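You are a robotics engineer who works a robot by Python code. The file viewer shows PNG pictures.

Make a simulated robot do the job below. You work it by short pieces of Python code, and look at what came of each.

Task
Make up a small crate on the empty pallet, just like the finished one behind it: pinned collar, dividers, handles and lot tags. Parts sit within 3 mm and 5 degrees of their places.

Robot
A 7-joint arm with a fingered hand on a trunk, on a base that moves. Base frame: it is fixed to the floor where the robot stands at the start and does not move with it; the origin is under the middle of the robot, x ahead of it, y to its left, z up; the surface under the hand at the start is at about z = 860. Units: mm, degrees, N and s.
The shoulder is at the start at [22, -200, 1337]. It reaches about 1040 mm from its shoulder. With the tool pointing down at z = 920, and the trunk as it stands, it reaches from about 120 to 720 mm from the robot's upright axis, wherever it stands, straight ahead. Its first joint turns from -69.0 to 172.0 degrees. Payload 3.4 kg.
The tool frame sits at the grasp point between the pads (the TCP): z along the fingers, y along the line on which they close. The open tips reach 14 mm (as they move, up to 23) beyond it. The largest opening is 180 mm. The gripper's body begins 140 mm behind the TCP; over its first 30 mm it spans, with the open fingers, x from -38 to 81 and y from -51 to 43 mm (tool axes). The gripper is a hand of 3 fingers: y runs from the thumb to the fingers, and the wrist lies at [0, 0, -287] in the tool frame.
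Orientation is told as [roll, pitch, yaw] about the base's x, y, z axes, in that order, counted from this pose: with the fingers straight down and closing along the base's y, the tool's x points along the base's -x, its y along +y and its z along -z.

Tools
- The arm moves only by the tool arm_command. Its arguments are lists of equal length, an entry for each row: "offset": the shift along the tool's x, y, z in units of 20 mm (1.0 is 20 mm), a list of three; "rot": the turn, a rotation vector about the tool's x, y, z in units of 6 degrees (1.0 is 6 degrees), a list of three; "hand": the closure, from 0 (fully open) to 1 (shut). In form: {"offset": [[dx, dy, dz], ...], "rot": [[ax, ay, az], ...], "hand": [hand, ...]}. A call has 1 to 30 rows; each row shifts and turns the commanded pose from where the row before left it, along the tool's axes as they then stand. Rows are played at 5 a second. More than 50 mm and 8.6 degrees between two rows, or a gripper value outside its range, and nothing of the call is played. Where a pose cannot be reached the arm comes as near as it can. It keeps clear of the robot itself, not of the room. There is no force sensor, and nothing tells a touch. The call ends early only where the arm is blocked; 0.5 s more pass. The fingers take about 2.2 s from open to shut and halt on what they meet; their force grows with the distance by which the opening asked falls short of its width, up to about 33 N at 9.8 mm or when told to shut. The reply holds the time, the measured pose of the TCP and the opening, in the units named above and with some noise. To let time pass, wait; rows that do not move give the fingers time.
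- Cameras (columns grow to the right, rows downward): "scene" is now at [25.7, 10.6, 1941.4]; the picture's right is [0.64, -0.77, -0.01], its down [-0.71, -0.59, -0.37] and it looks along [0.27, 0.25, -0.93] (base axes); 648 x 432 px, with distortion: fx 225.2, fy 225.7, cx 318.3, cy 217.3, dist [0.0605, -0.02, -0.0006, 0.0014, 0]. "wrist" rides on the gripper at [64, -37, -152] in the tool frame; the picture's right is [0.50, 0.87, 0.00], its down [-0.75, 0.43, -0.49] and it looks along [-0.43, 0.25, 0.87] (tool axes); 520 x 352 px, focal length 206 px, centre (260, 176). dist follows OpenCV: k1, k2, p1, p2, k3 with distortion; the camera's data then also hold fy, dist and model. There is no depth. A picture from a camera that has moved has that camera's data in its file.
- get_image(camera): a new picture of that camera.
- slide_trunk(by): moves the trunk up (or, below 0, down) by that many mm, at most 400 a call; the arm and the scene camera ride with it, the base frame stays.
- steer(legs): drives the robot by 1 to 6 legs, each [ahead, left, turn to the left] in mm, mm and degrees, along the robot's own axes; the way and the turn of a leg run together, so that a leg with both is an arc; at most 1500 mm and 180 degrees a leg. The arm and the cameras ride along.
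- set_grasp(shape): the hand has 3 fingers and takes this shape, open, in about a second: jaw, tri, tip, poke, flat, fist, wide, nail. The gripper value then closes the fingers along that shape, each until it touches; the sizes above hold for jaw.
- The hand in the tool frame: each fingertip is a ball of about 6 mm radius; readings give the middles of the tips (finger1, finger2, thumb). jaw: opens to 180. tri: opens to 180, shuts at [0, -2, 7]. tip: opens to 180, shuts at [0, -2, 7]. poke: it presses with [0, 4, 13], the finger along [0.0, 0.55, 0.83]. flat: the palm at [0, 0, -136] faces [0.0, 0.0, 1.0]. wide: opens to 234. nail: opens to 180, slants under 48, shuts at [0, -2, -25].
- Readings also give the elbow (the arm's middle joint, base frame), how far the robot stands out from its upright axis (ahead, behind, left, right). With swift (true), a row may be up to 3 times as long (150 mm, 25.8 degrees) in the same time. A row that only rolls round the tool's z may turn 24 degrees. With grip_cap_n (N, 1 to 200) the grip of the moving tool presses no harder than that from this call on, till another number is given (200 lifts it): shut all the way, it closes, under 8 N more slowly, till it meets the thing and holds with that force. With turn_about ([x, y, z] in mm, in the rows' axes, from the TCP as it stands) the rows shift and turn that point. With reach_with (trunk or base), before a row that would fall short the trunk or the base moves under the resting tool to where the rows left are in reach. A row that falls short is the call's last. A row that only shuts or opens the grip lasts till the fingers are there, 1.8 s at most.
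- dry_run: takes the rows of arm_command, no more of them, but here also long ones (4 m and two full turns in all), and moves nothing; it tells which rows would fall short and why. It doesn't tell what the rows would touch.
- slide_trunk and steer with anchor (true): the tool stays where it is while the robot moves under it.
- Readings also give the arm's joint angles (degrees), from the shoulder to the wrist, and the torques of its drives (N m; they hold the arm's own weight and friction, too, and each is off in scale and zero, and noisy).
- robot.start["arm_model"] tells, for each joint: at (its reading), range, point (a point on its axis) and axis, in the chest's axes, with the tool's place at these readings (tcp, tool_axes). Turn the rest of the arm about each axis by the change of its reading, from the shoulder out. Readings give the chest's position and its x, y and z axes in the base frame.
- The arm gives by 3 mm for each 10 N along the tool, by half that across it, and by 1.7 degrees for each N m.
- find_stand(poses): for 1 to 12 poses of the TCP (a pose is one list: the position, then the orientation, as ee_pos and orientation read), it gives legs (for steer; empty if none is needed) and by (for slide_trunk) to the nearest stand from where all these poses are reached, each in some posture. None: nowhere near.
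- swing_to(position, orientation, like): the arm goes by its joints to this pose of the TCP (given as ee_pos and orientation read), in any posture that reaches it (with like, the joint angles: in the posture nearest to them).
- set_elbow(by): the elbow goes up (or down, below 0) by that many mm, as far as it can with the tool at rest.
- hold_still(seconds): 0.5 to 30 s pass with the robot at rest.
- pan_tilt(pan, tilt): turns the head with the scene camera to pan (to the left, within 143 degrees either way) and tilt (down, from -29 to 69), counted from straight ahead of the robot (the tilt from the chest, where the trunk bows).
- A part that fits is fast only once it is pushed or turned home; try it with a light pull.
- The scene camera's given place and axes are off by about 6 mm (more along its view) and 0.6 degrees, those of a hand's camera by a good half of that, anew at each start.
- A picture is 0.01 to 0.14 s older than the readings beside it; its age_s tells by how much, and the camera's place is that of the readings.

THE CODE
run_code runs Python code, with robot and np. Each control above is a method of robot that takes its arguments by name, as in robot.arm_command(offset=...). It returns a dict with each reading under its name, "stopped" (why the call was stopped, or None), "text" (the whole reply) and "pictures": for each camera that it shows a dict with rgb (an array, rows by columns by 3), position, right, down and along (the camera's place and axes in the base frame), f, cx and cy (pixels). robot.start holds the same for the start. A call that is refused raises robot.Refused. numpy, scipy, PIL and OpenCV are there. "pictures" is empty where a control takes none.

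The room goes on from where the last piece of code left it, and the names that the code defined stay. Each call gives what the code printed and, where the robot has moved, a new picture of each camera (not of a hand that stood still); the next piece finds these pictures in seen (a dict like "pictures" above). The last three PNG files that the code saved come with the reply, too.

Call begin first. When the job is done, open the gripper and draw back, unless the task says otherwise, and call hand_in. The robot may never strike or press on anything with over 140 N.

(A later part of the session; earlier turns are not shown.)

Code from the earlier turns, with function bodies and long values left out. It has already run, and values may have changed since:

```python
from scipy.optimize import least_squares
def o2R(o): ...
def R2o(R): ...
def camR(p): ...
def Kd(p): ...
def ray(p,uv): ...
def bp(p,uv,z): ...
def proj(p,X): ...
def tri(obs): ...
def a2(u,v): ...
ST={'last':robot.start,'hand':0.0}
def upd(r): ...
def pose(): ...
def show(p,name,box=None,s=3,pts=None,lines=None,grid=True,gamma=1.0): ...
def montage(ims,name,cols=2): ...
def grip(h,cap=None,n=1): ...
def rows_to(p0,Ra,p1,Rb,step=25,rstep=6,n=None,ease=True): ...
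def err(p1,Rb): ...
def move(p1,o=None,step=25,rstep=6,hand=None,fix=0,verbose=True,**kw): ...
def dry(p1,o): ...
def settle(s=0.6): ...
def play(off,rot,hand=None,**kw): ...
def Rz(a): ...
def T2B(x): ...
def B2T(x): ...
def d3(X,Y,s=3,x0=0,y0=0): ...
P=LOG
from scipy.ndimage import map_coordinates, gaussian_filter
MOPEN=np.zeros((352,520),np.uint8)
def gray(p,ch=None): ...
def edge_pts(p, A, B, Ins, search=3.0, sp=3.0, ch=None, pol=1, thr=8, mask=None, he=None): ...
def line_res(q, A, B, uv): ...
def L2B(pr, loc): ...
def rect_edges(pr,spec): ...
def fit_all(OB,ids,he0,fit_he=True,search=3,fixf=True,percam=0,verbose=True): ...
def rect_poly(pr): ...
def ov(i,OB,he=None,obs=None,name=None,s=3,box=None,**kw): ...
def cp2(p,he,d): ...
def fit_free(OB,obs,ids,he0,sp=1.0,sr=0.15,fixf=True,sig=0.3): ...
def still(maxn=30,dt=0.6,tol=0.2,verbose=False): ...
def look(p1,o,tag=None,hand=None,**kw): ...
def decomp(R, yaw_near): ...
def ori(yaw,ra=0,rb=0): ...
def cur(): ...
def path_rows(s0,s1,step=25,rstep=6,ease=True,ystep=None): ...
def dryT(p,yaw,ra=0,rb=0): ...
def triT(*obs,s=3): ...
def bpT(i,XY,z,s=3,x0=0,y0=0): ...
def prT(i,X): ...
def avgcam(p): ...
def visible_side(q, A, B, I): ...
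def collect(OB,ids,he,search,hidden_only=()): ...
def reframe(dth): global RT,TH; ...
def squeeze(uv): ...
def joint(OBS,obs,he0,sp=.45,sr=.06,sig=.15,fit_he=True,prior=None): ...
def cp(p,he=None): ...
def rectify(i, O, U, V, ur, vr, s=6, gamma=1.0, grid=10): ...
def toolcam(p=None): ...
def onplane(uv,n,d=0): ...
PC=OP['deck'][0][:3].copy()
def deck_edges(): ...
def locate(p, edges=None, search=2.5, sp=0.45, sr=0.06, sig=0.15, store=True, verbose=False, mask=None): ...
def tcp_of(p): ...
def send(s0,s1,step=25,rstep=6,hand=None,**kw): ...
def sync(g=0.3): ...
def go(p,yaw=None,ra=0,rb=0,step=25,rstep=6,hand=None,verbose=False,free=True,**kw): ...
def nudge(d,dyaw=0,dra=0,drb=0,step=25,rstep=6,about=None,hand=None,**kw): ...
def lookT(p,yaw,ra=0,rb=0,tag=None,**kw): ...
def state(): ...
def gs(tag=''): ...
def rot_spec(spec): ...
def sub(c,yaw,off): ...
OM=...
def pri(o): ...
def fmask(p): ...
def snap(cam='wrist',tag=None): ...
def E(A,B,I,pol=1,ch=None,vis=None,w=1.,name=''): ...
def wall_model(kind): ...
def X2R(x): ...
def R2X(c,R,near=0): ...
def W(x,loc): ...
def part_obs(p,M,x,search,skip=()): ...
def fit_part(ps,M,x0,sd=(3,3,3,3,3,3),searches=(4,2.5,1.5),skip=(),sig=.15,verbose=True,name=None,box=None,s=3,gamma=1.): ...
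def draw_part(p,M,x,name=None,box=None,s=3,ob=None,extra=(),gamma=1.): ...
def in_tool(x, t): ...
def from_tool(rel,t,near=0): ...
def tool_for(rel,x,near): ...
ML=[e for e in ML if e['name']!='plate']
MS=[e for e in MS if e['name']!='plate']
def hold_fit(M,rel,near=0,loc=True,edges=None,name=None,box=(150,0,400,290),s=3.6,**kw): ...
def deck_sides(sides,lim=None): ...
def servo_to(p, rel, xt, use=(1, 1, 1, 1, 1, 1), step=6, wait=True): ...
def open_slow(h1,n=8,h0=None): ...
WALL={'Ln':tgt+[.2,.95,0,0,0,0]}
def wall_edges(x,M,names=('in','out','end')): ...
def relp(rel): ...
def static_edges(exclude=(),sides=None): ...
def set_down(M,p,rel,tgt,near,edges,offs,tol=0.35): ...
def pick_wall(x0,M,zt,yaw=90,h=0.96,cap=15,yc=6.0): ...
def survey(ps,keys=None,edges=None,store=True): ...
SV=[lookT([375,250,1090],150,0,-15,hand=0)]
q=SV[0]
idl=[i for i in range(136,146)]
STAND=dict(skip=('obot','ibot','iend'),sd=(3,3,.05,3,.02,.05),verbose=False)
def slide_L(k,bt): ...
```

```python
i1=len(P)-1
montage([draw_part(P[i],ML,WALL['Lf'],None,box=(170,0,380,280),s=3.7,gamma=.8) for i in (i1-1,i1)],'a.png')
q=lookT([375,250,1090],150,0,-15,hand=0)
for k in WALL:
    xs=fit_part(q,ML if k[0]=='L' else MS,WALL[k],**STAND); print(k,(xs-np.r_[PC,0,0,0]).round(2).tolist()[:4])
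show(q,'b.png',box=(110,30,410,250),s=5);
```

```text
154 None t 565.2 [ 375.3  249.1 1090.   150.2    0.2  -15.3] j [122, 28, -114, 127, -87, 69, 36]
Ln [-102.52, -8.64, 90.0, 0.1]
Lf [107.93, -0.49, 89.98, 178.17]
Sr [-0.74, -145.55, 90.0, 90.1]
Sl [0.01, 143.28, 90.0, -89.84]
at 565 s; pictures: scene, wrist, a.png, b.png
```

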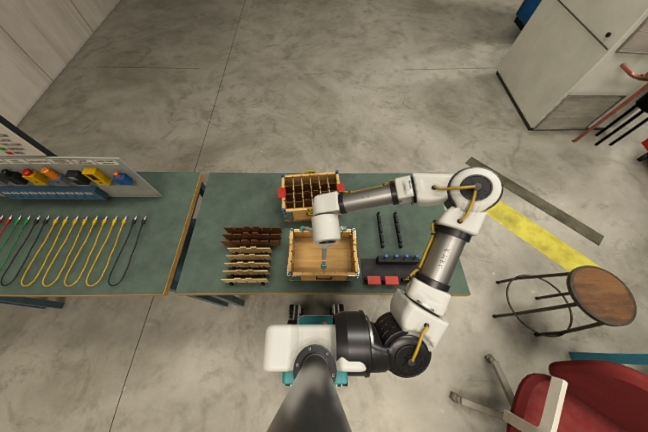

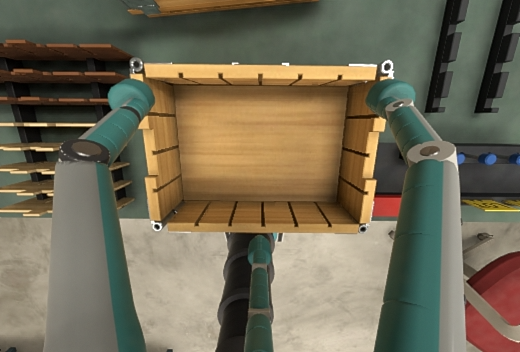

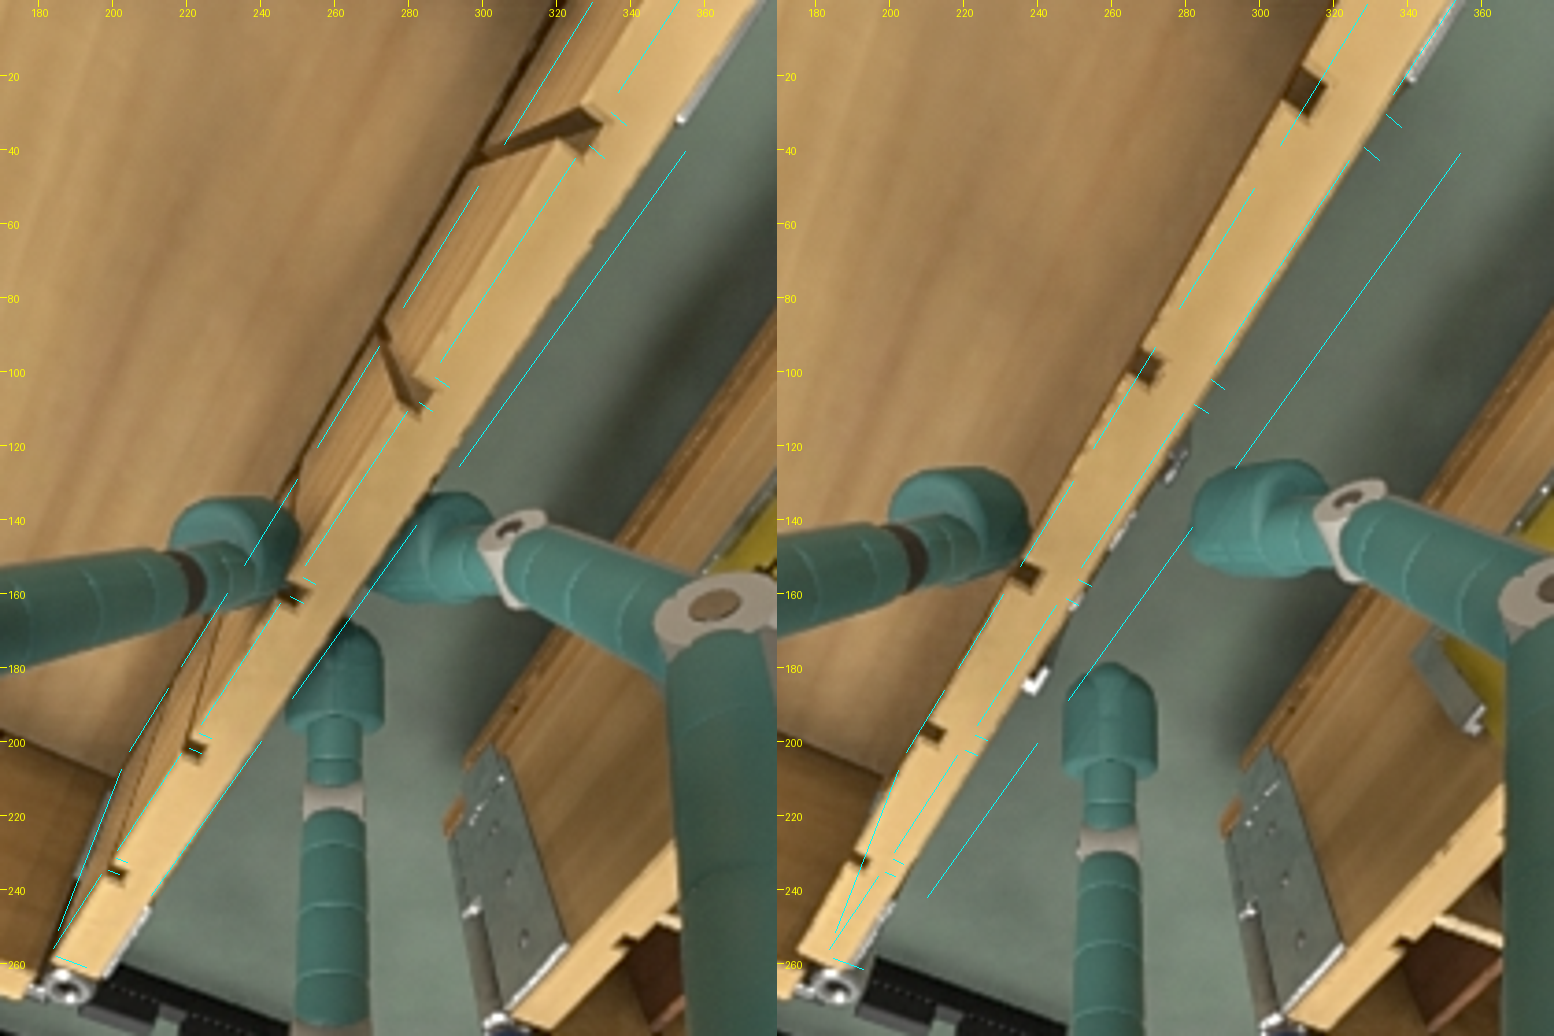

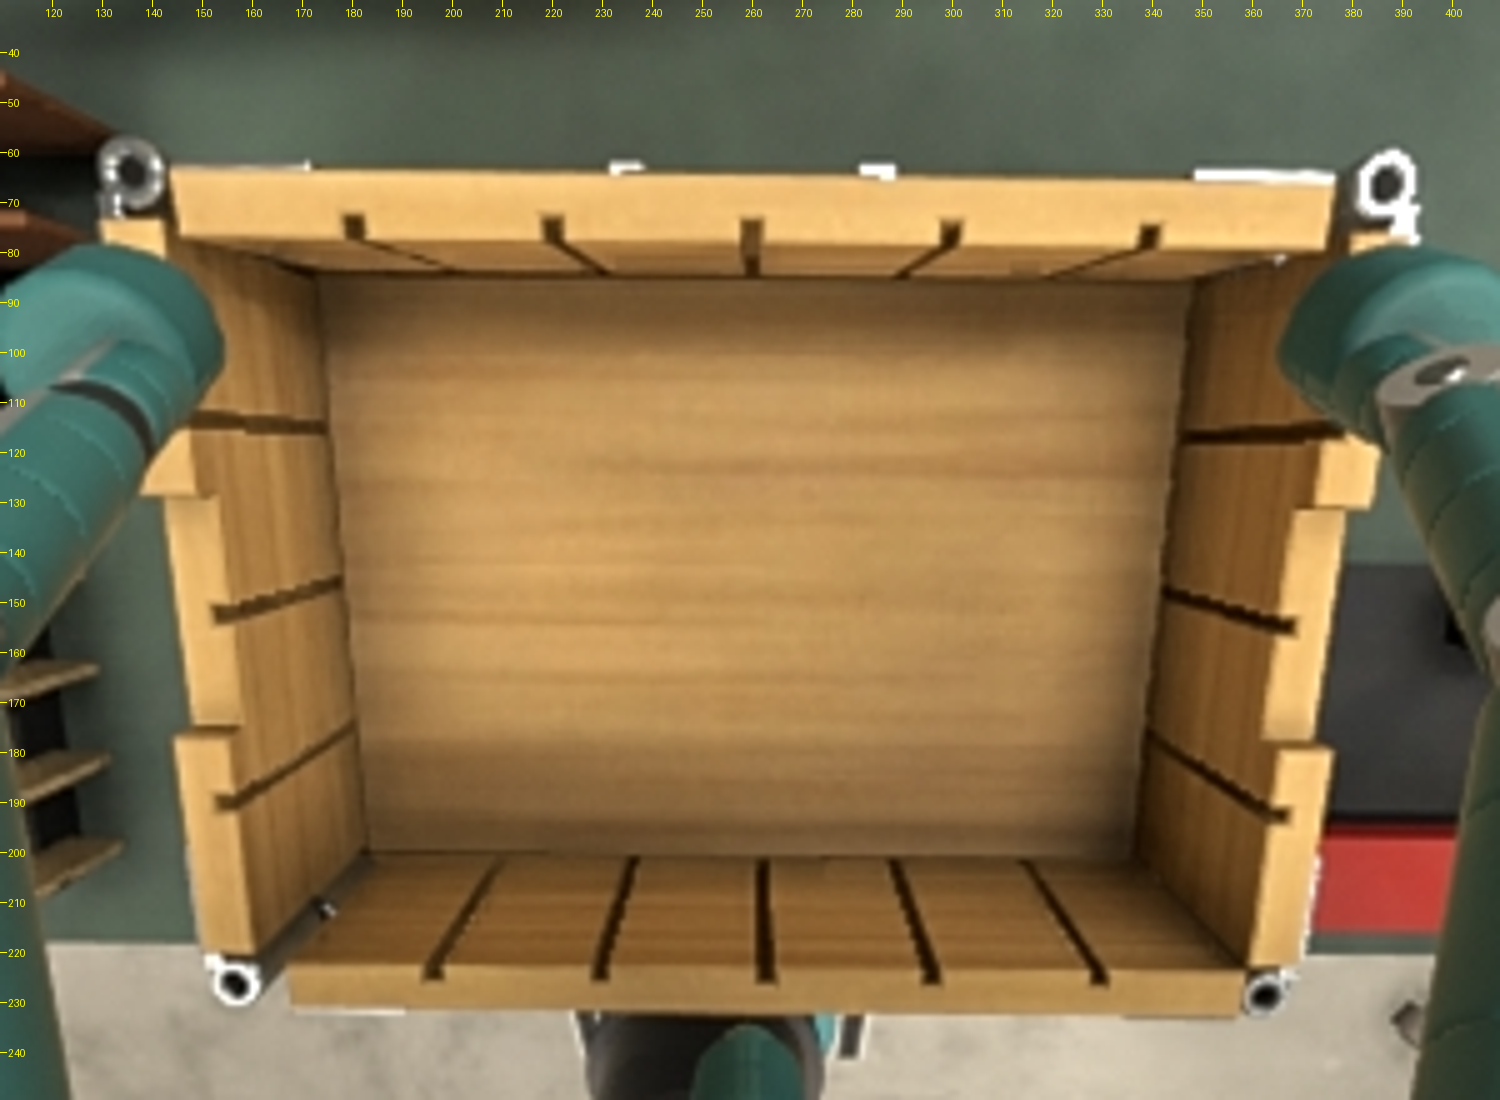

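```python
x=fit_part(q,ML,np.r_[PC+[95,0,90.5],179.7,0,-5],skip=('obot','ibot','iend'),sd=(3,3,.3,3,.05,.5)); print(x-np.r_[PC,0,0,0])
xl=x
go([PC[0]+108.4,PC[1]+21,1070],270,hand=0.68)
go([PC[0]+108.4,PC[1]+21,1015],270,step=12)
p=snap(); x=fit_part(p,ML,xl,skip=('obot','ibot','iend'),sd=(3,3,.3,3,.05,.5)); t=tcp_of(p); print(t[:3]-PC,x-np.r_[PC,0,0,0])
nudge([PC[0]+108.4-t[0],PC[1]+21-t[1],991.5-t[2]],step=7); still(dt=.5)
def ramp(h1,n=8,**kw):
    hs=np.linspace(ST['hand'],h1,n+1)[1:].tolist(); ST['hand']=h1
    return upd(robot.arm_command(offset=[[0,0,0]]*n,rot=[[0,0,0]]*n,hand=hs,**kw))
ims=[]
for h in (0.80,0.85,0.885):
    grip(h,cap=5,n=2); settle(.6); gs(h); p=snap(); ims.append(draw_part(p,ML,np.r_[PC+[103,0,90],180,0,0],None,box=(170,0,380,280),s=2.4,gamma=.8))
montage(ims,'a.png',3)
```

```text
fit [463.45, 250.09, 995.88, 179.85, 0.0, -4.89] sd [0.07, 0.14, 0.22, 0.04, 0.05, 0.49] n 32 rms 0.75
[ 95.9   0.   90.5 179.9   0.   -4.9]
fit [463.35, 250.98, 995.52, 179.82, 0.01, -4.88] sd [0.04, 0.13, 0.19, 0.03, 0.05, 0.5] n 29 rms 0.78
[108.8  20.7 108.2] [ 95.8   0.9  90.2 179.8   0.   -4.9]
0.8 w 34.2 tips [[20.6, 12.7, 7.0], [-20.8, 11.6, 7.2], [0.8, -24.3, 6.9]]
0.85 w 26.3 tips [[17.1, 10.1, 6.8], [-17.3, 9.6, 7.2], [0.4, -20.3, 6.8]]
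0.885 w 22.0 tips [[15.1, 8.0, 6.6], [-15.7, 9.2, 7.9], [0.3, -16.9, 7.0]]
at 581 s; pictures: scene, wrist, a.png
```

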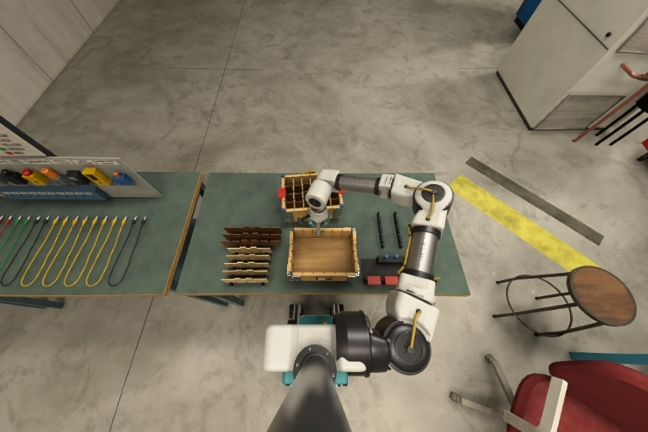

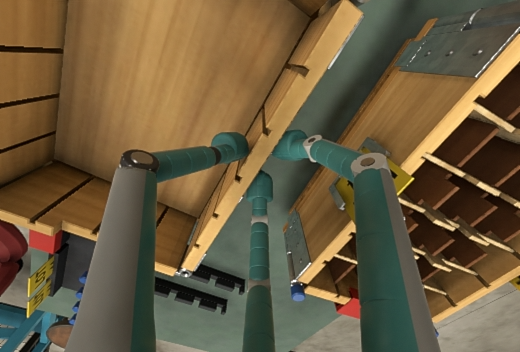

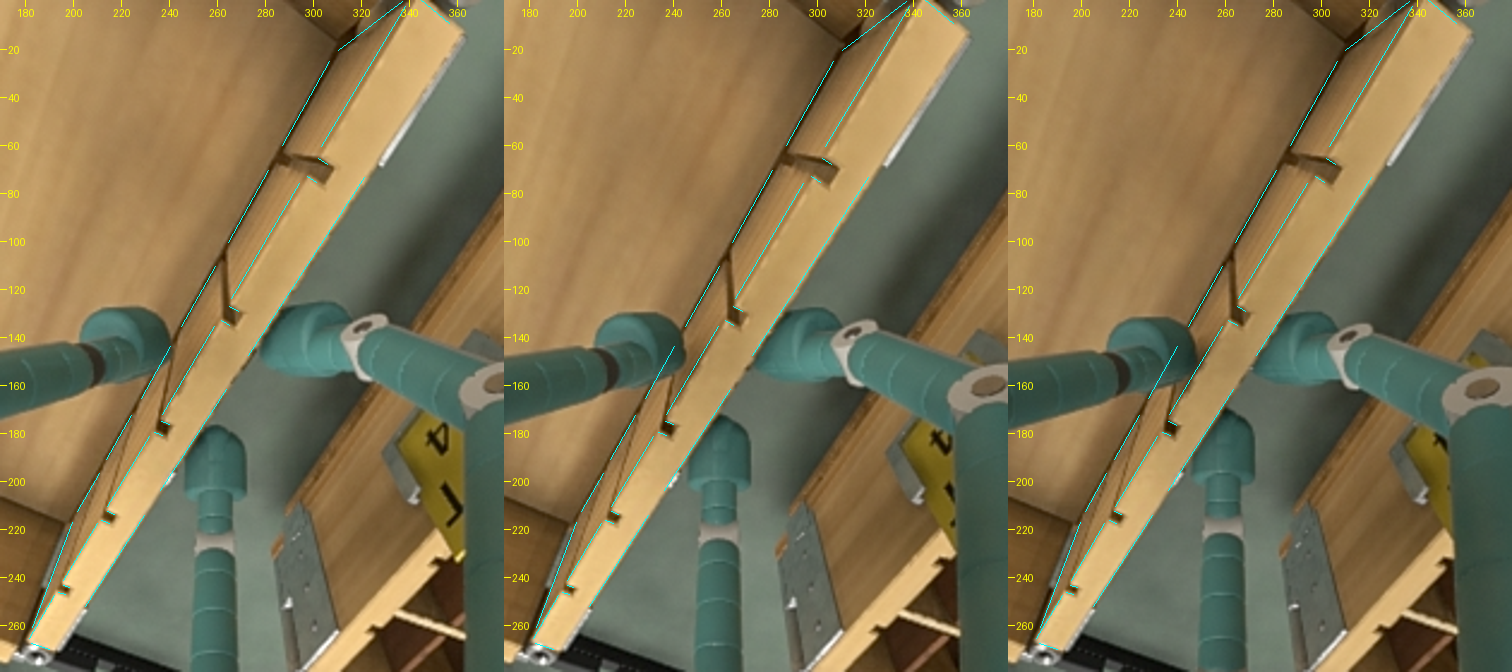

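```python
grip(0.76,n=2); settle(1)
p=snap(); x=fit_part(p,ML,np.r_[PC+[103,0,90],180,0,0],**STAND); print('Lf',x-np.r_[PC,0,0,0]); WALL['Lf']=x
nudge([0,0,60],step=10); still(dt=.5); sync()
x0=WALL['Ln']
go([x0[0]-4.7,x0[1]+21,1070],90,hand=0.76)
go([x0[0]-4.7,x0[1]+21,1015],90,step=12)
p=snap(); x=fit_part(p,ML,x0,**STAND); t=tcp_of(p); print('hover',x[:3]-t[:3],x-np.r_[PC,0,0,0])
nudge([x[0]-4.7-t[0],x[1]+21-t[1],991.5-t[2]],step=7); still(dt=.5)
p=snap(); x=fit_part(p,ML,x,**STAND); t=tcp_of(p); print('down',x[:3]-t[:3],x-np.r_[PC,0,0,0])
grip(0.86,cap=5,n=2); grip(0.905,n=2); settle(.6); gs()
p=snap(); x=fit_part(p,ML,x,name='a.png',box=(150,0,400,290),s=3.6,**STAND); t=tcp_of(p); print('held',x[:3]-t[:3],x-np.r_[PC,0,0,0])
```

```text
Lf [103.7   0.7  90.  179.6   0.    0. ]
hover [  5.  -18.3 -20.9] [-103.   -4.   90.   -0.    0.   -0.]
down [  5.3 -21.7   4.7] [-102.4   -4.6   90.    -0.1    0.    -0. ]
 w 19.0 tips [[10.9, 6.8, 7.0], [-12.7, 8.0, 6.8], [0.1, -16.1, 6.9]]
held [  4.9 -22.5   4.7] [-102.8   -4.9   90.    -0.     0.    -0. ]
at 603 s; pictures: scene, wrist, a.png
```

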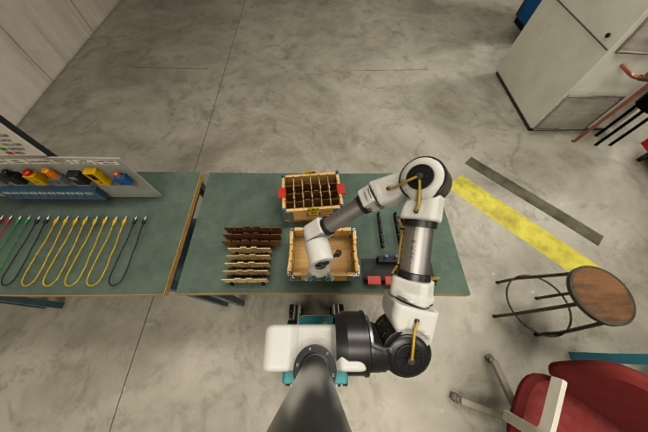

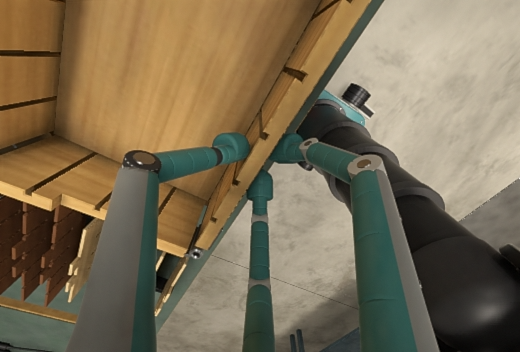

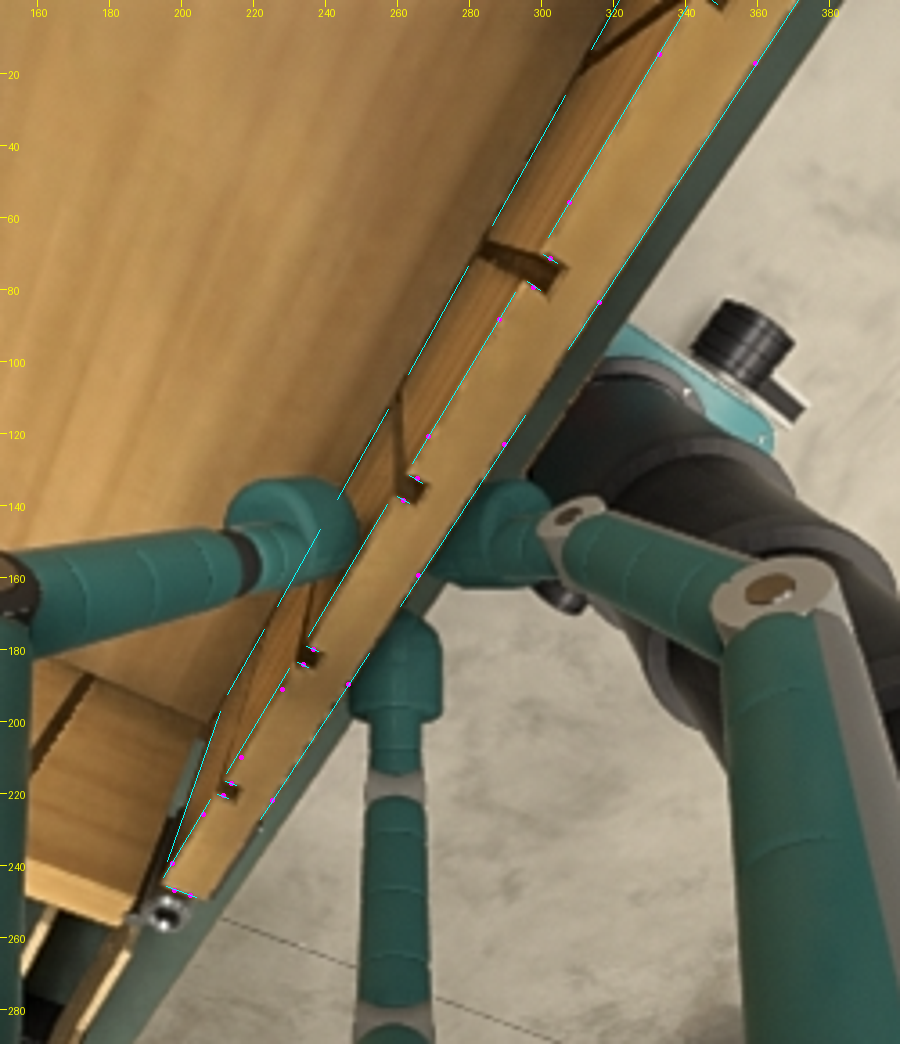

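```python
for it in range(4):
    e=PC[1]+0.1-x[1]
    if abs(e)<.45: break
    nudge([0,e*(.9 if it==0 else .7),0],step=1.5); still(dt=.5)
    p=snap(); x=fit_part(p,ML,x+[0,e*.6,0,0,0,0],**STAND); t=tcp_of(p); print('moved',x[:3]-t[:3],(x-np.r_[PC,0,0,0])[:4])
grip(0.77,n=2); settle(1)
p=snap(); x=fit_part(p,ML,x,**STAND); print('free',(x-np.r_[PC,0,0,0])[:4]); WALL['Ln']=x
nudge([0,0,60],step=10); still(dt=.5); sync()
q=lookT([375,250,1090],150,0,-15,hand=0)
for k in WALL:
    xs=fit_part(q,ML if k[0]=='L' else MS,WALL[k],**STAND); print(k,(xs-np.r_[PC,0,0,0]).round(2).tolist()[:4])
show(q,'b.png',box=(110,30,410,250),s=5);
```

```text
moved [  5.  -25.    4.9] [-102.6   -5.    90.    -0. ]
moved [  4.8 -24.5   4.3] [-102.8   -0.5   90.    -0.1]
moved [  4.8 -24.6   4.2] [-102.7   -0.7   90.    -0.1]
moved [  4.8 -24.4   3.9] [-103.   -0.   90.   -0.]
free [-103.4   -0.2   90.    -0.1]
168 None t 621.1 [ 372.9  249.7 1091.7  150.1    0.   -15.2] j [130, 25, -121, 128, -84, 61, 35]
Ln [-103.03, -0.74, 90.0, 0.08]
Lf [103.34, 0.31, 90.02, 179.76]
Sr [0.34, -144.13, 90.0, 90.17]
Sl [0.81, 143.6, 90.0, -90.02]
at 621 s; pictures: scene, wrist, b.png
```

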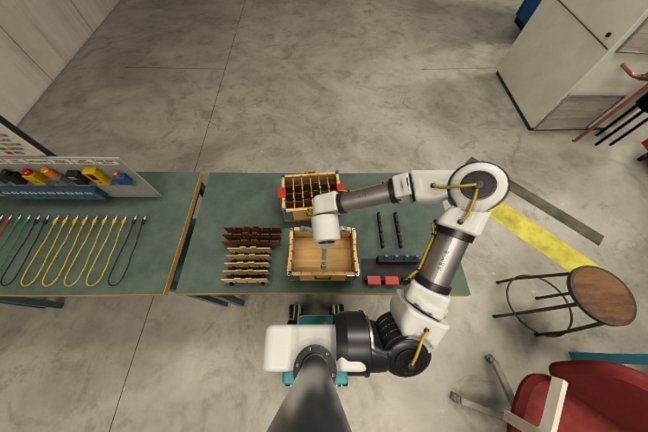

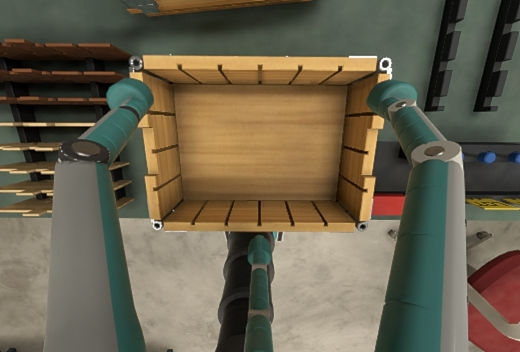

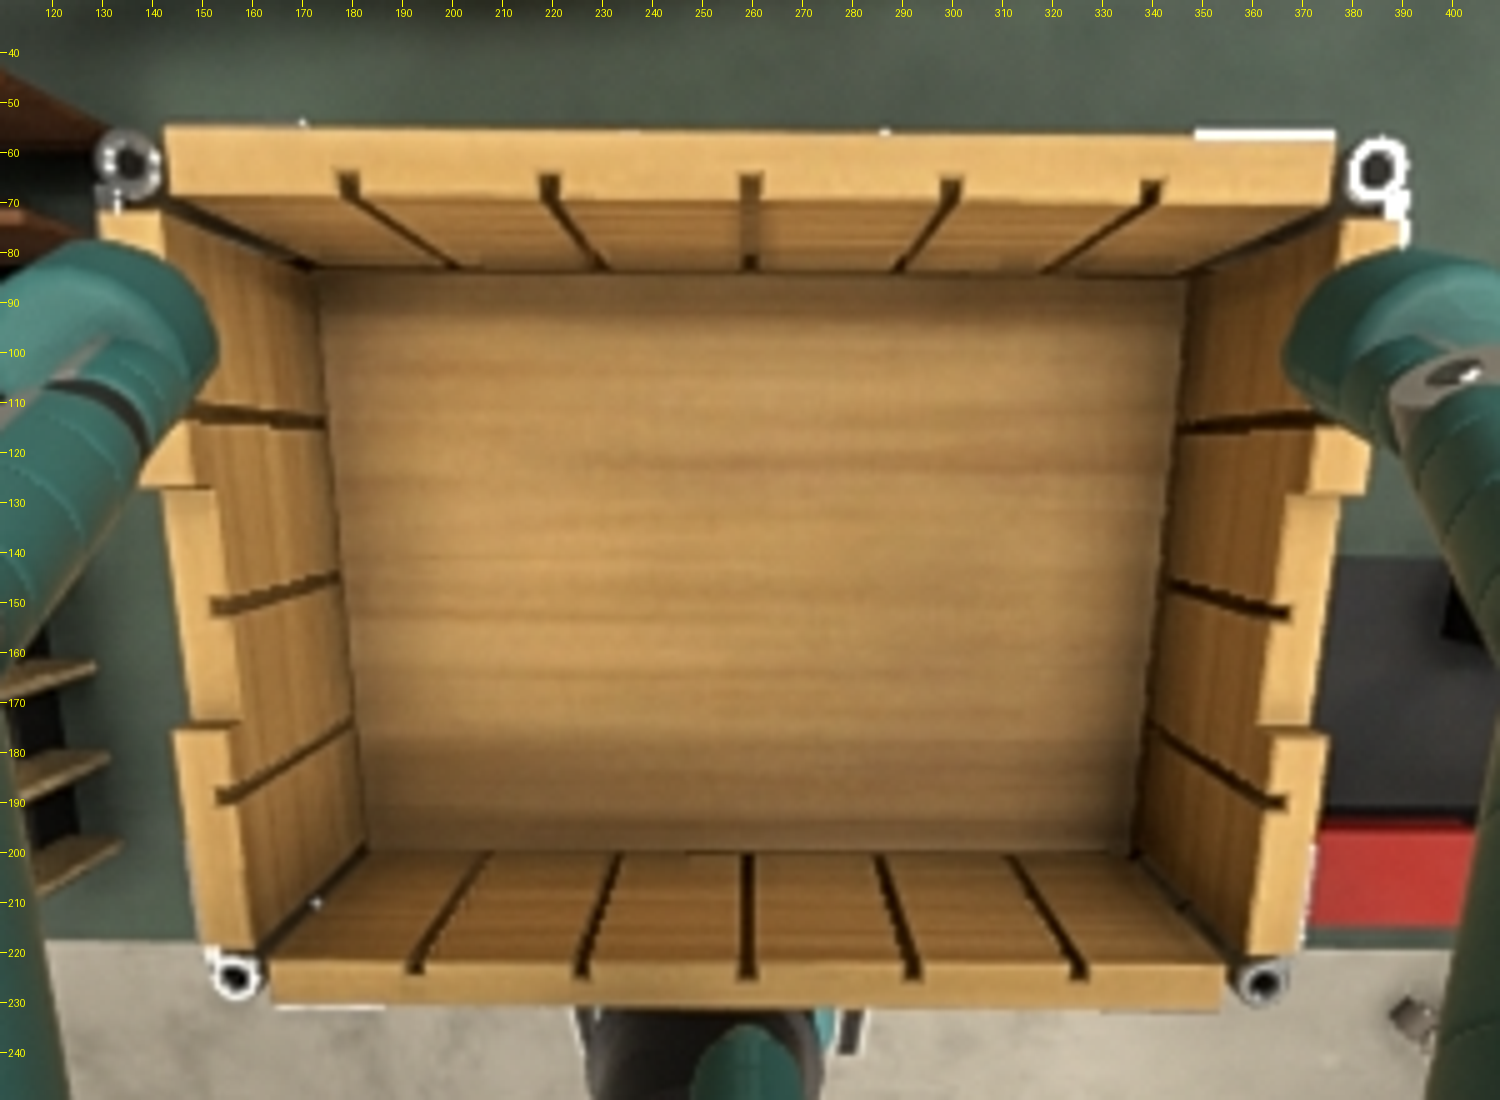

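```python
for k in WALL: WALL[k]=fit_part(q,ML if k[0]=='L' else MS,WALL[k],**STAND)
go([420,0,1080],150)
a=lookT([425,-110,985],150,0,25,'pins side')
b=lookT([330,-30,1000],240,0,0,'handles')
c=lookT([290,-40,990],60,10,0,'handles')
show(a,'a.png',gamma=.7);show(b,'b.png',gamma=.7);show(c,'c.png',gamma=.7);
```

```text
169 pins side t 628.1 [ 426.2 -110.2  983.6  150.2    0.    25.1] j [104, 60, -126, 82, -72, 92, -44]
170 handles t 632.8 [ 329.7  -30.6 1000.   239.9    0.1    0. ] j [109, 82, -118, 127, -94, 81, -105]
171 handles t 641.0 [289.6 -39.2 989.7  60.2   9.8  -0.2] j [97, 96, -106, 129, -89, 77, 62]
at 641 s; pictures: scene, wrist, a.png, b.png, c.png
```

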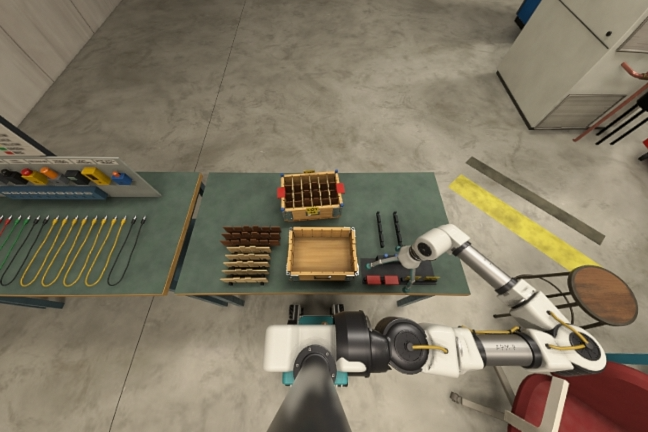

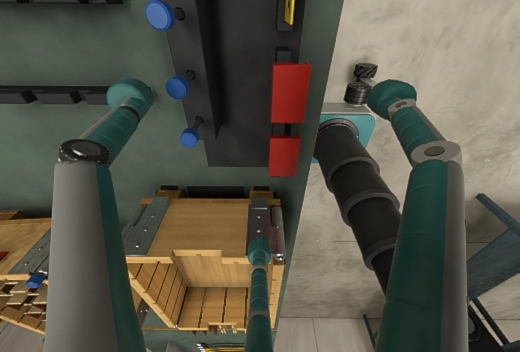

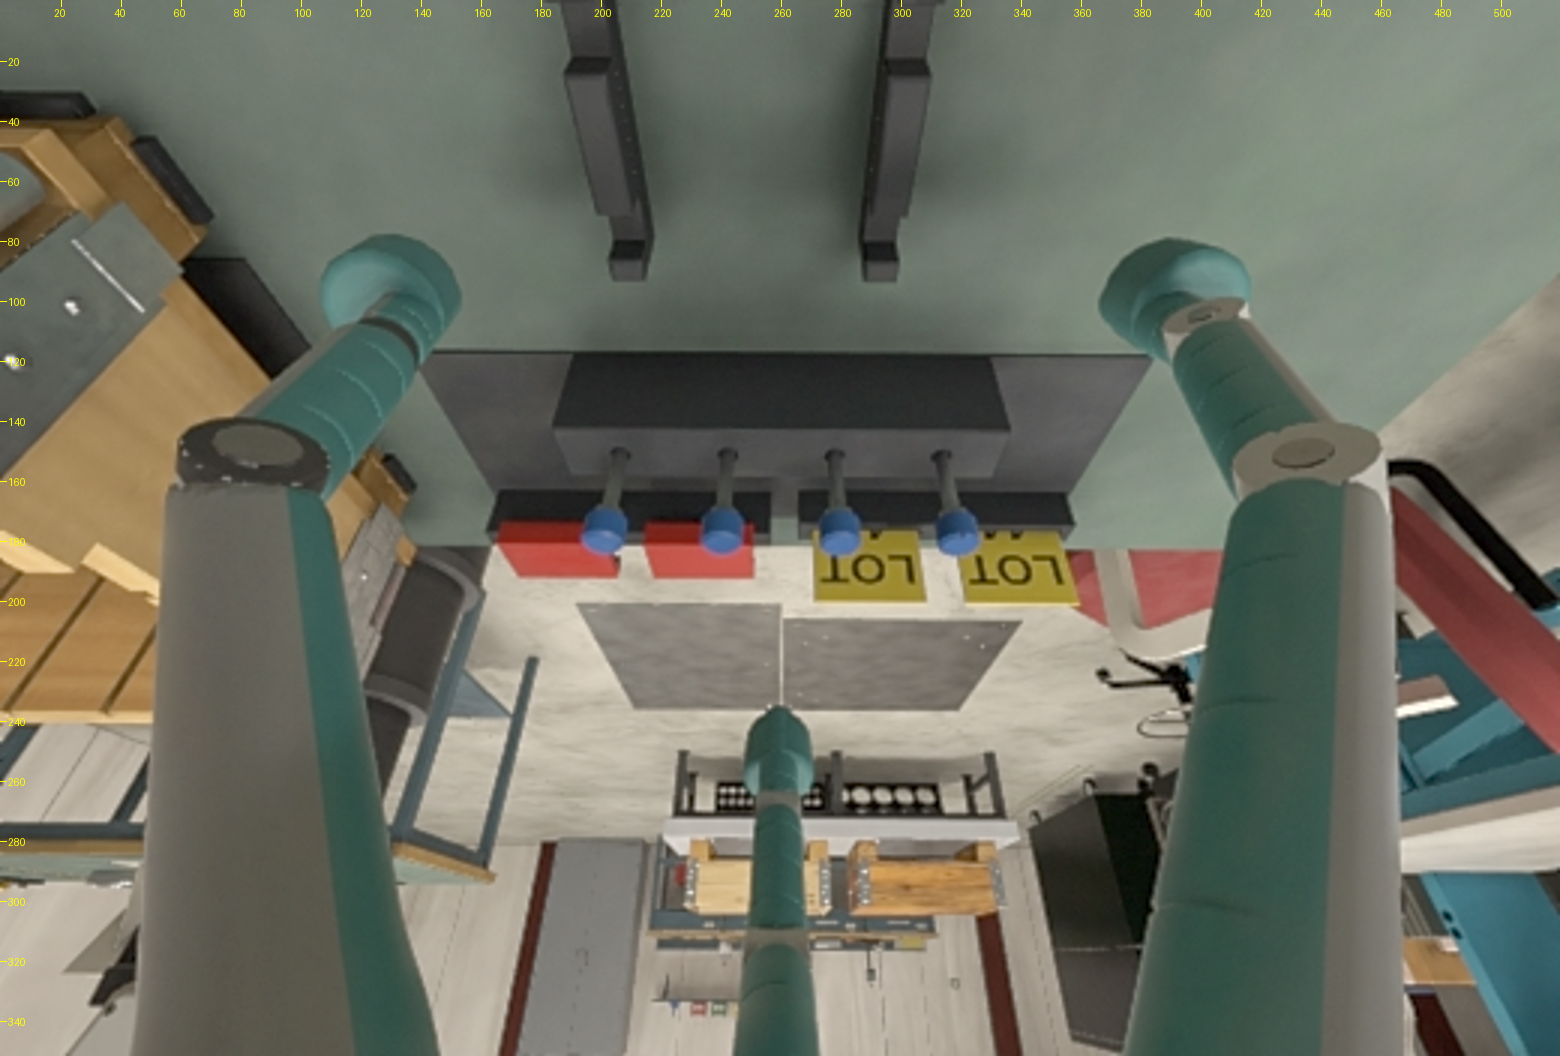

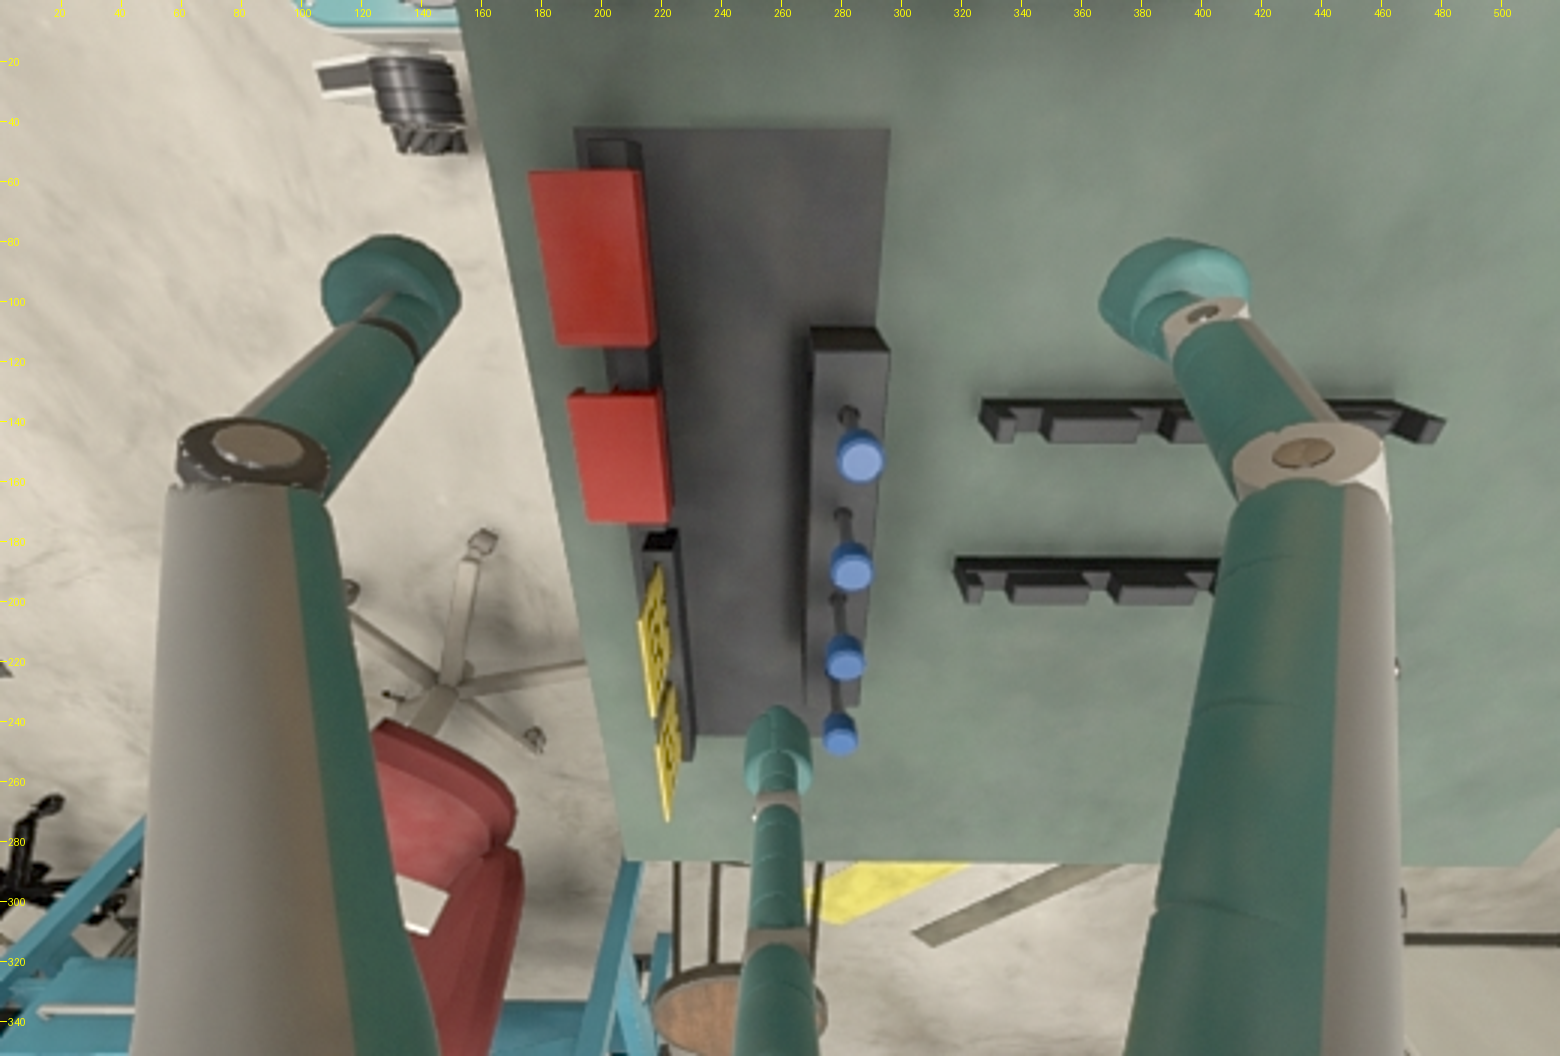

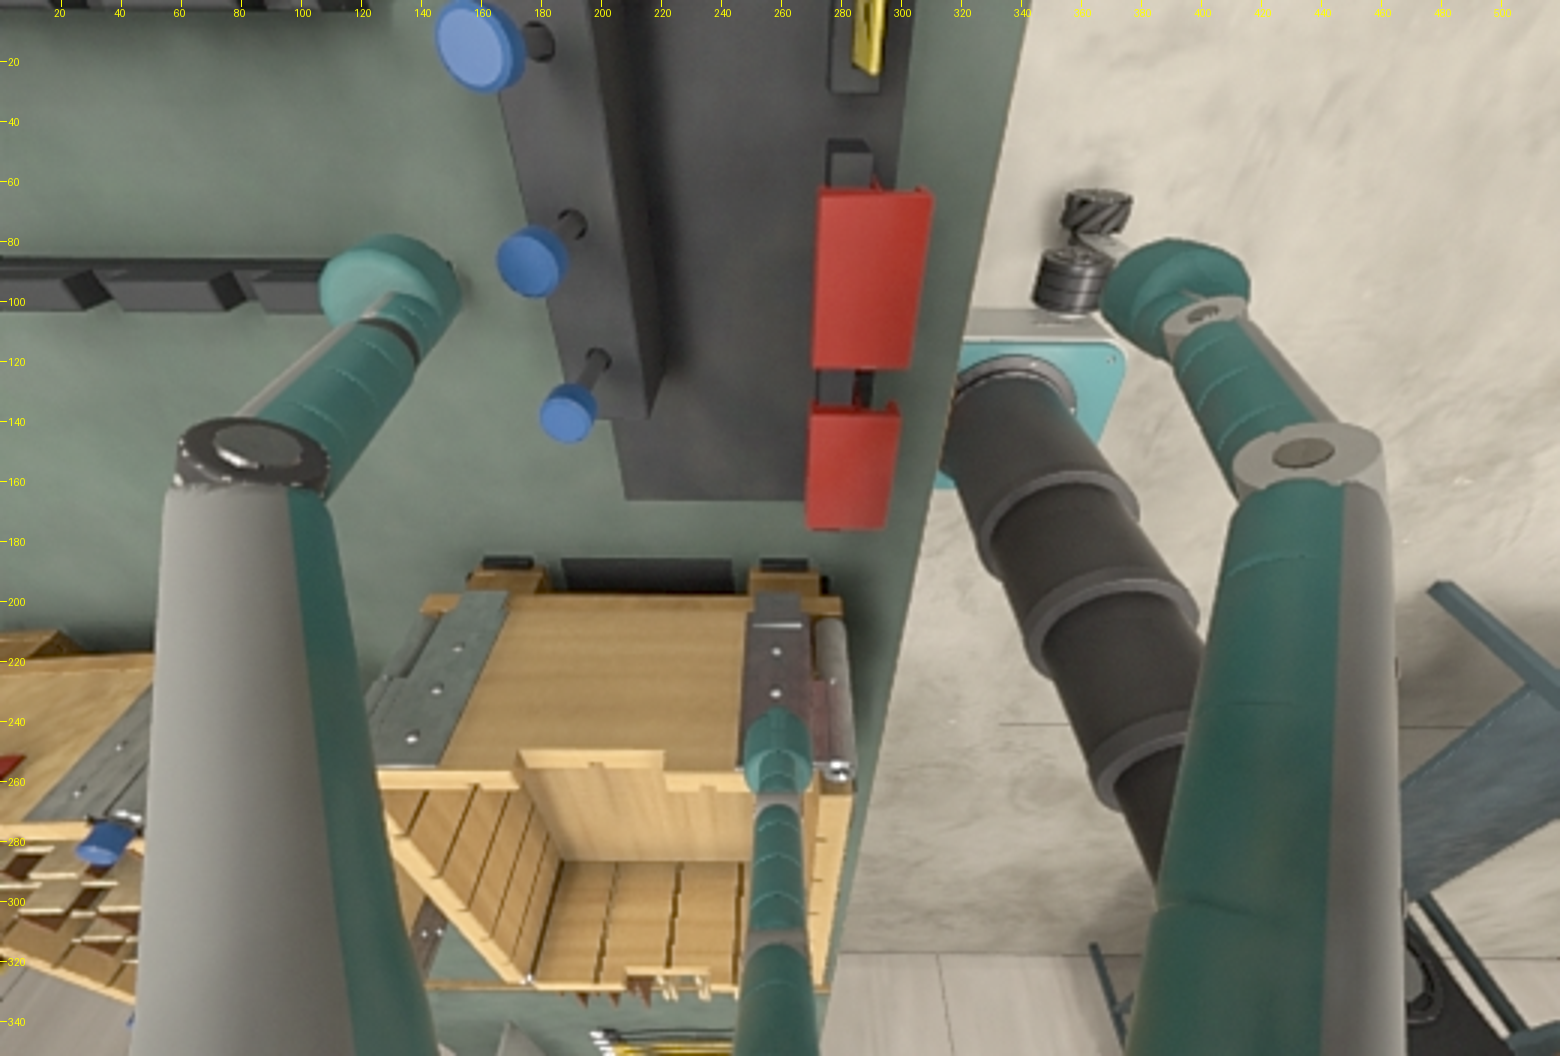

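```python
go([330,-60,1080],90,hand=0.7,verbose=True); print(ST['last']['elbow'])
def cyl_pts(x,R,H,ch=1.0,n=48):
    th=np.linspace(0,2*np.pi,n,endpoint=False); c=np.c_[np.cos(th),np.sin(th),np.zeros(n)]
    return W(x,np.r_[c*(R-ch),c*R+[0,0,-ch],c*R+[0,0,-H+ch],c*(R-ch)+[0,0,-H]])
def support(p,pts,N):  # support function of projected hull
    return (prT(p,pts)@N.T).max(0)
def blob_obs(p,pts,ch='br',search=3,n=24,thr=15,pol=1):
    uv=prT(p,pts); th=np.linspace(0,2*np.pi,n,endpoint=False); N=np.c_[np.cos(th),np.sin(th)]
    S=uv@N.T; Wt=np.exp((S-S.max(0))/.15); C=(Wt.T@uv)/Wt.sum(0)[:,None]
    ss=np.arange(-search-1,search+1.01,.25); out=[]
    mk=p.get('mask',MOPEN)
    for c,nn in zip(C,N):
        if not(5<c[0]<514 and 5<c[1]<346) or mk[int(c[1]),int(c[0])]: continue
        G=c+ss[:,None]*nn; I=map_coordinates(gray(p,ch),[G[:,1],G[:,0]],order=1); D=(I[:-4]-I[4:])*pol; j=D.argmax()
        if j in(0,len(D)-1) or D[j]<thr: continue
        w=np.clip(D[max(0,j-4):j+5]-D[j]*.5,0,None); s=(w*ss[2:-2][max(0,j-4):j+5]).sum()/w.sum()
        out.append((nn,(c+s*nn)@nn))
    return (np.array([o[0] for o in out]).reshape(-1,2),np.array([o[1] for o in out]))
def fit_head(ids,c0,R=8.,H=14.,free=True):
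    v=np.r_[c0,R,H]; v0=v.copy()
    for se in (5,3,2):
        ob=[(P[i],*blob_obs(P[i],cyl_pts(np.r_[v[:3],0,0,0],v[3],v[4]),search=se)) for i in ids]
        ob=[o for o in ob if len(o[2])>8]
        f=lambda v:np.r_[np.concatenate([support(p,cyl_pts(np.r_[v[:3],0,0,0],v[3],v[4]),N)-d for p,N,d in ob]),(v-v0)*([.01]*3+([.01]*2 if free else [30]*2))]
        s=least_squares(f,v,loss='soft_l1',f_scale=.4); v=s.x
    print(v.round(2).tolist(),len(ob),np.sqrt(np.mean(s.fun**2)).round(2)); return v
PIN=[]
for b_ in (-39.5,-87.5,-135.5,-183.5):
    PIN.append(fit_head([9,10,11,15,16,17,18,19,20,21,22,23,169,170,171],[358,b_,951]))
print('model pins')
for sa,sb in ((-1,1),(-1,-1),(1,1)):
    c=sub(np.mean([OM[k][0][:3] for k in OM],0),5.03,[103*sa,143*sb,12]); fit_head([12,22,23,24,25,26,27,28,29,107,108],c)
v=PIN[1]
montage([rectify(169,[v[0],v[1],0],[0,-1,0],[0,0,1],(-30,30),(855,965),s=8,gamma=.6),rectify(69,[v[0],v[1],0],[0,-1,0],[0,0,1],(-60,0),(855,965),s=8,gamma=.6),rectify(170,[v[0],v[1],0],[1,0,0],[0,0,1],(-30,30),(855,965),s=8,gamma=.6)],'a.png',3)
```

```text
t 643.8 [ 331.1  -60.9 1081.5   89.7    0.1    0.3] off [ 1.1 -0.9  1.5 -0.3  0.1  0.3] j [102, 87, -95, 125, -86, 96, 39]
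[105.6, -289.9, 1333.2]
[357.27, -41.26, 957.53, 7.65, 12.7] 15 0.45
[357.26, -87.18, 957.13, 7.79, 12.25] 15 0.49
[357.24, -133.3, 957.06, 7.87, 12.14] 13 0.51
[357.13, -179.44, 957.02, 7.79, 11.6] 14 0.5
model pins
[570.24, 438.87, 1007.62, 7.84, 11.99] 7 0.67
[595.14, 152.49, 1007.68, 7.69, 12.5] 6 0.68
[775.19, 454.96, 1008.3, 8.75, 11.92] 8 0.77
at 644 s; pictures: scene, wrist, a.png
```

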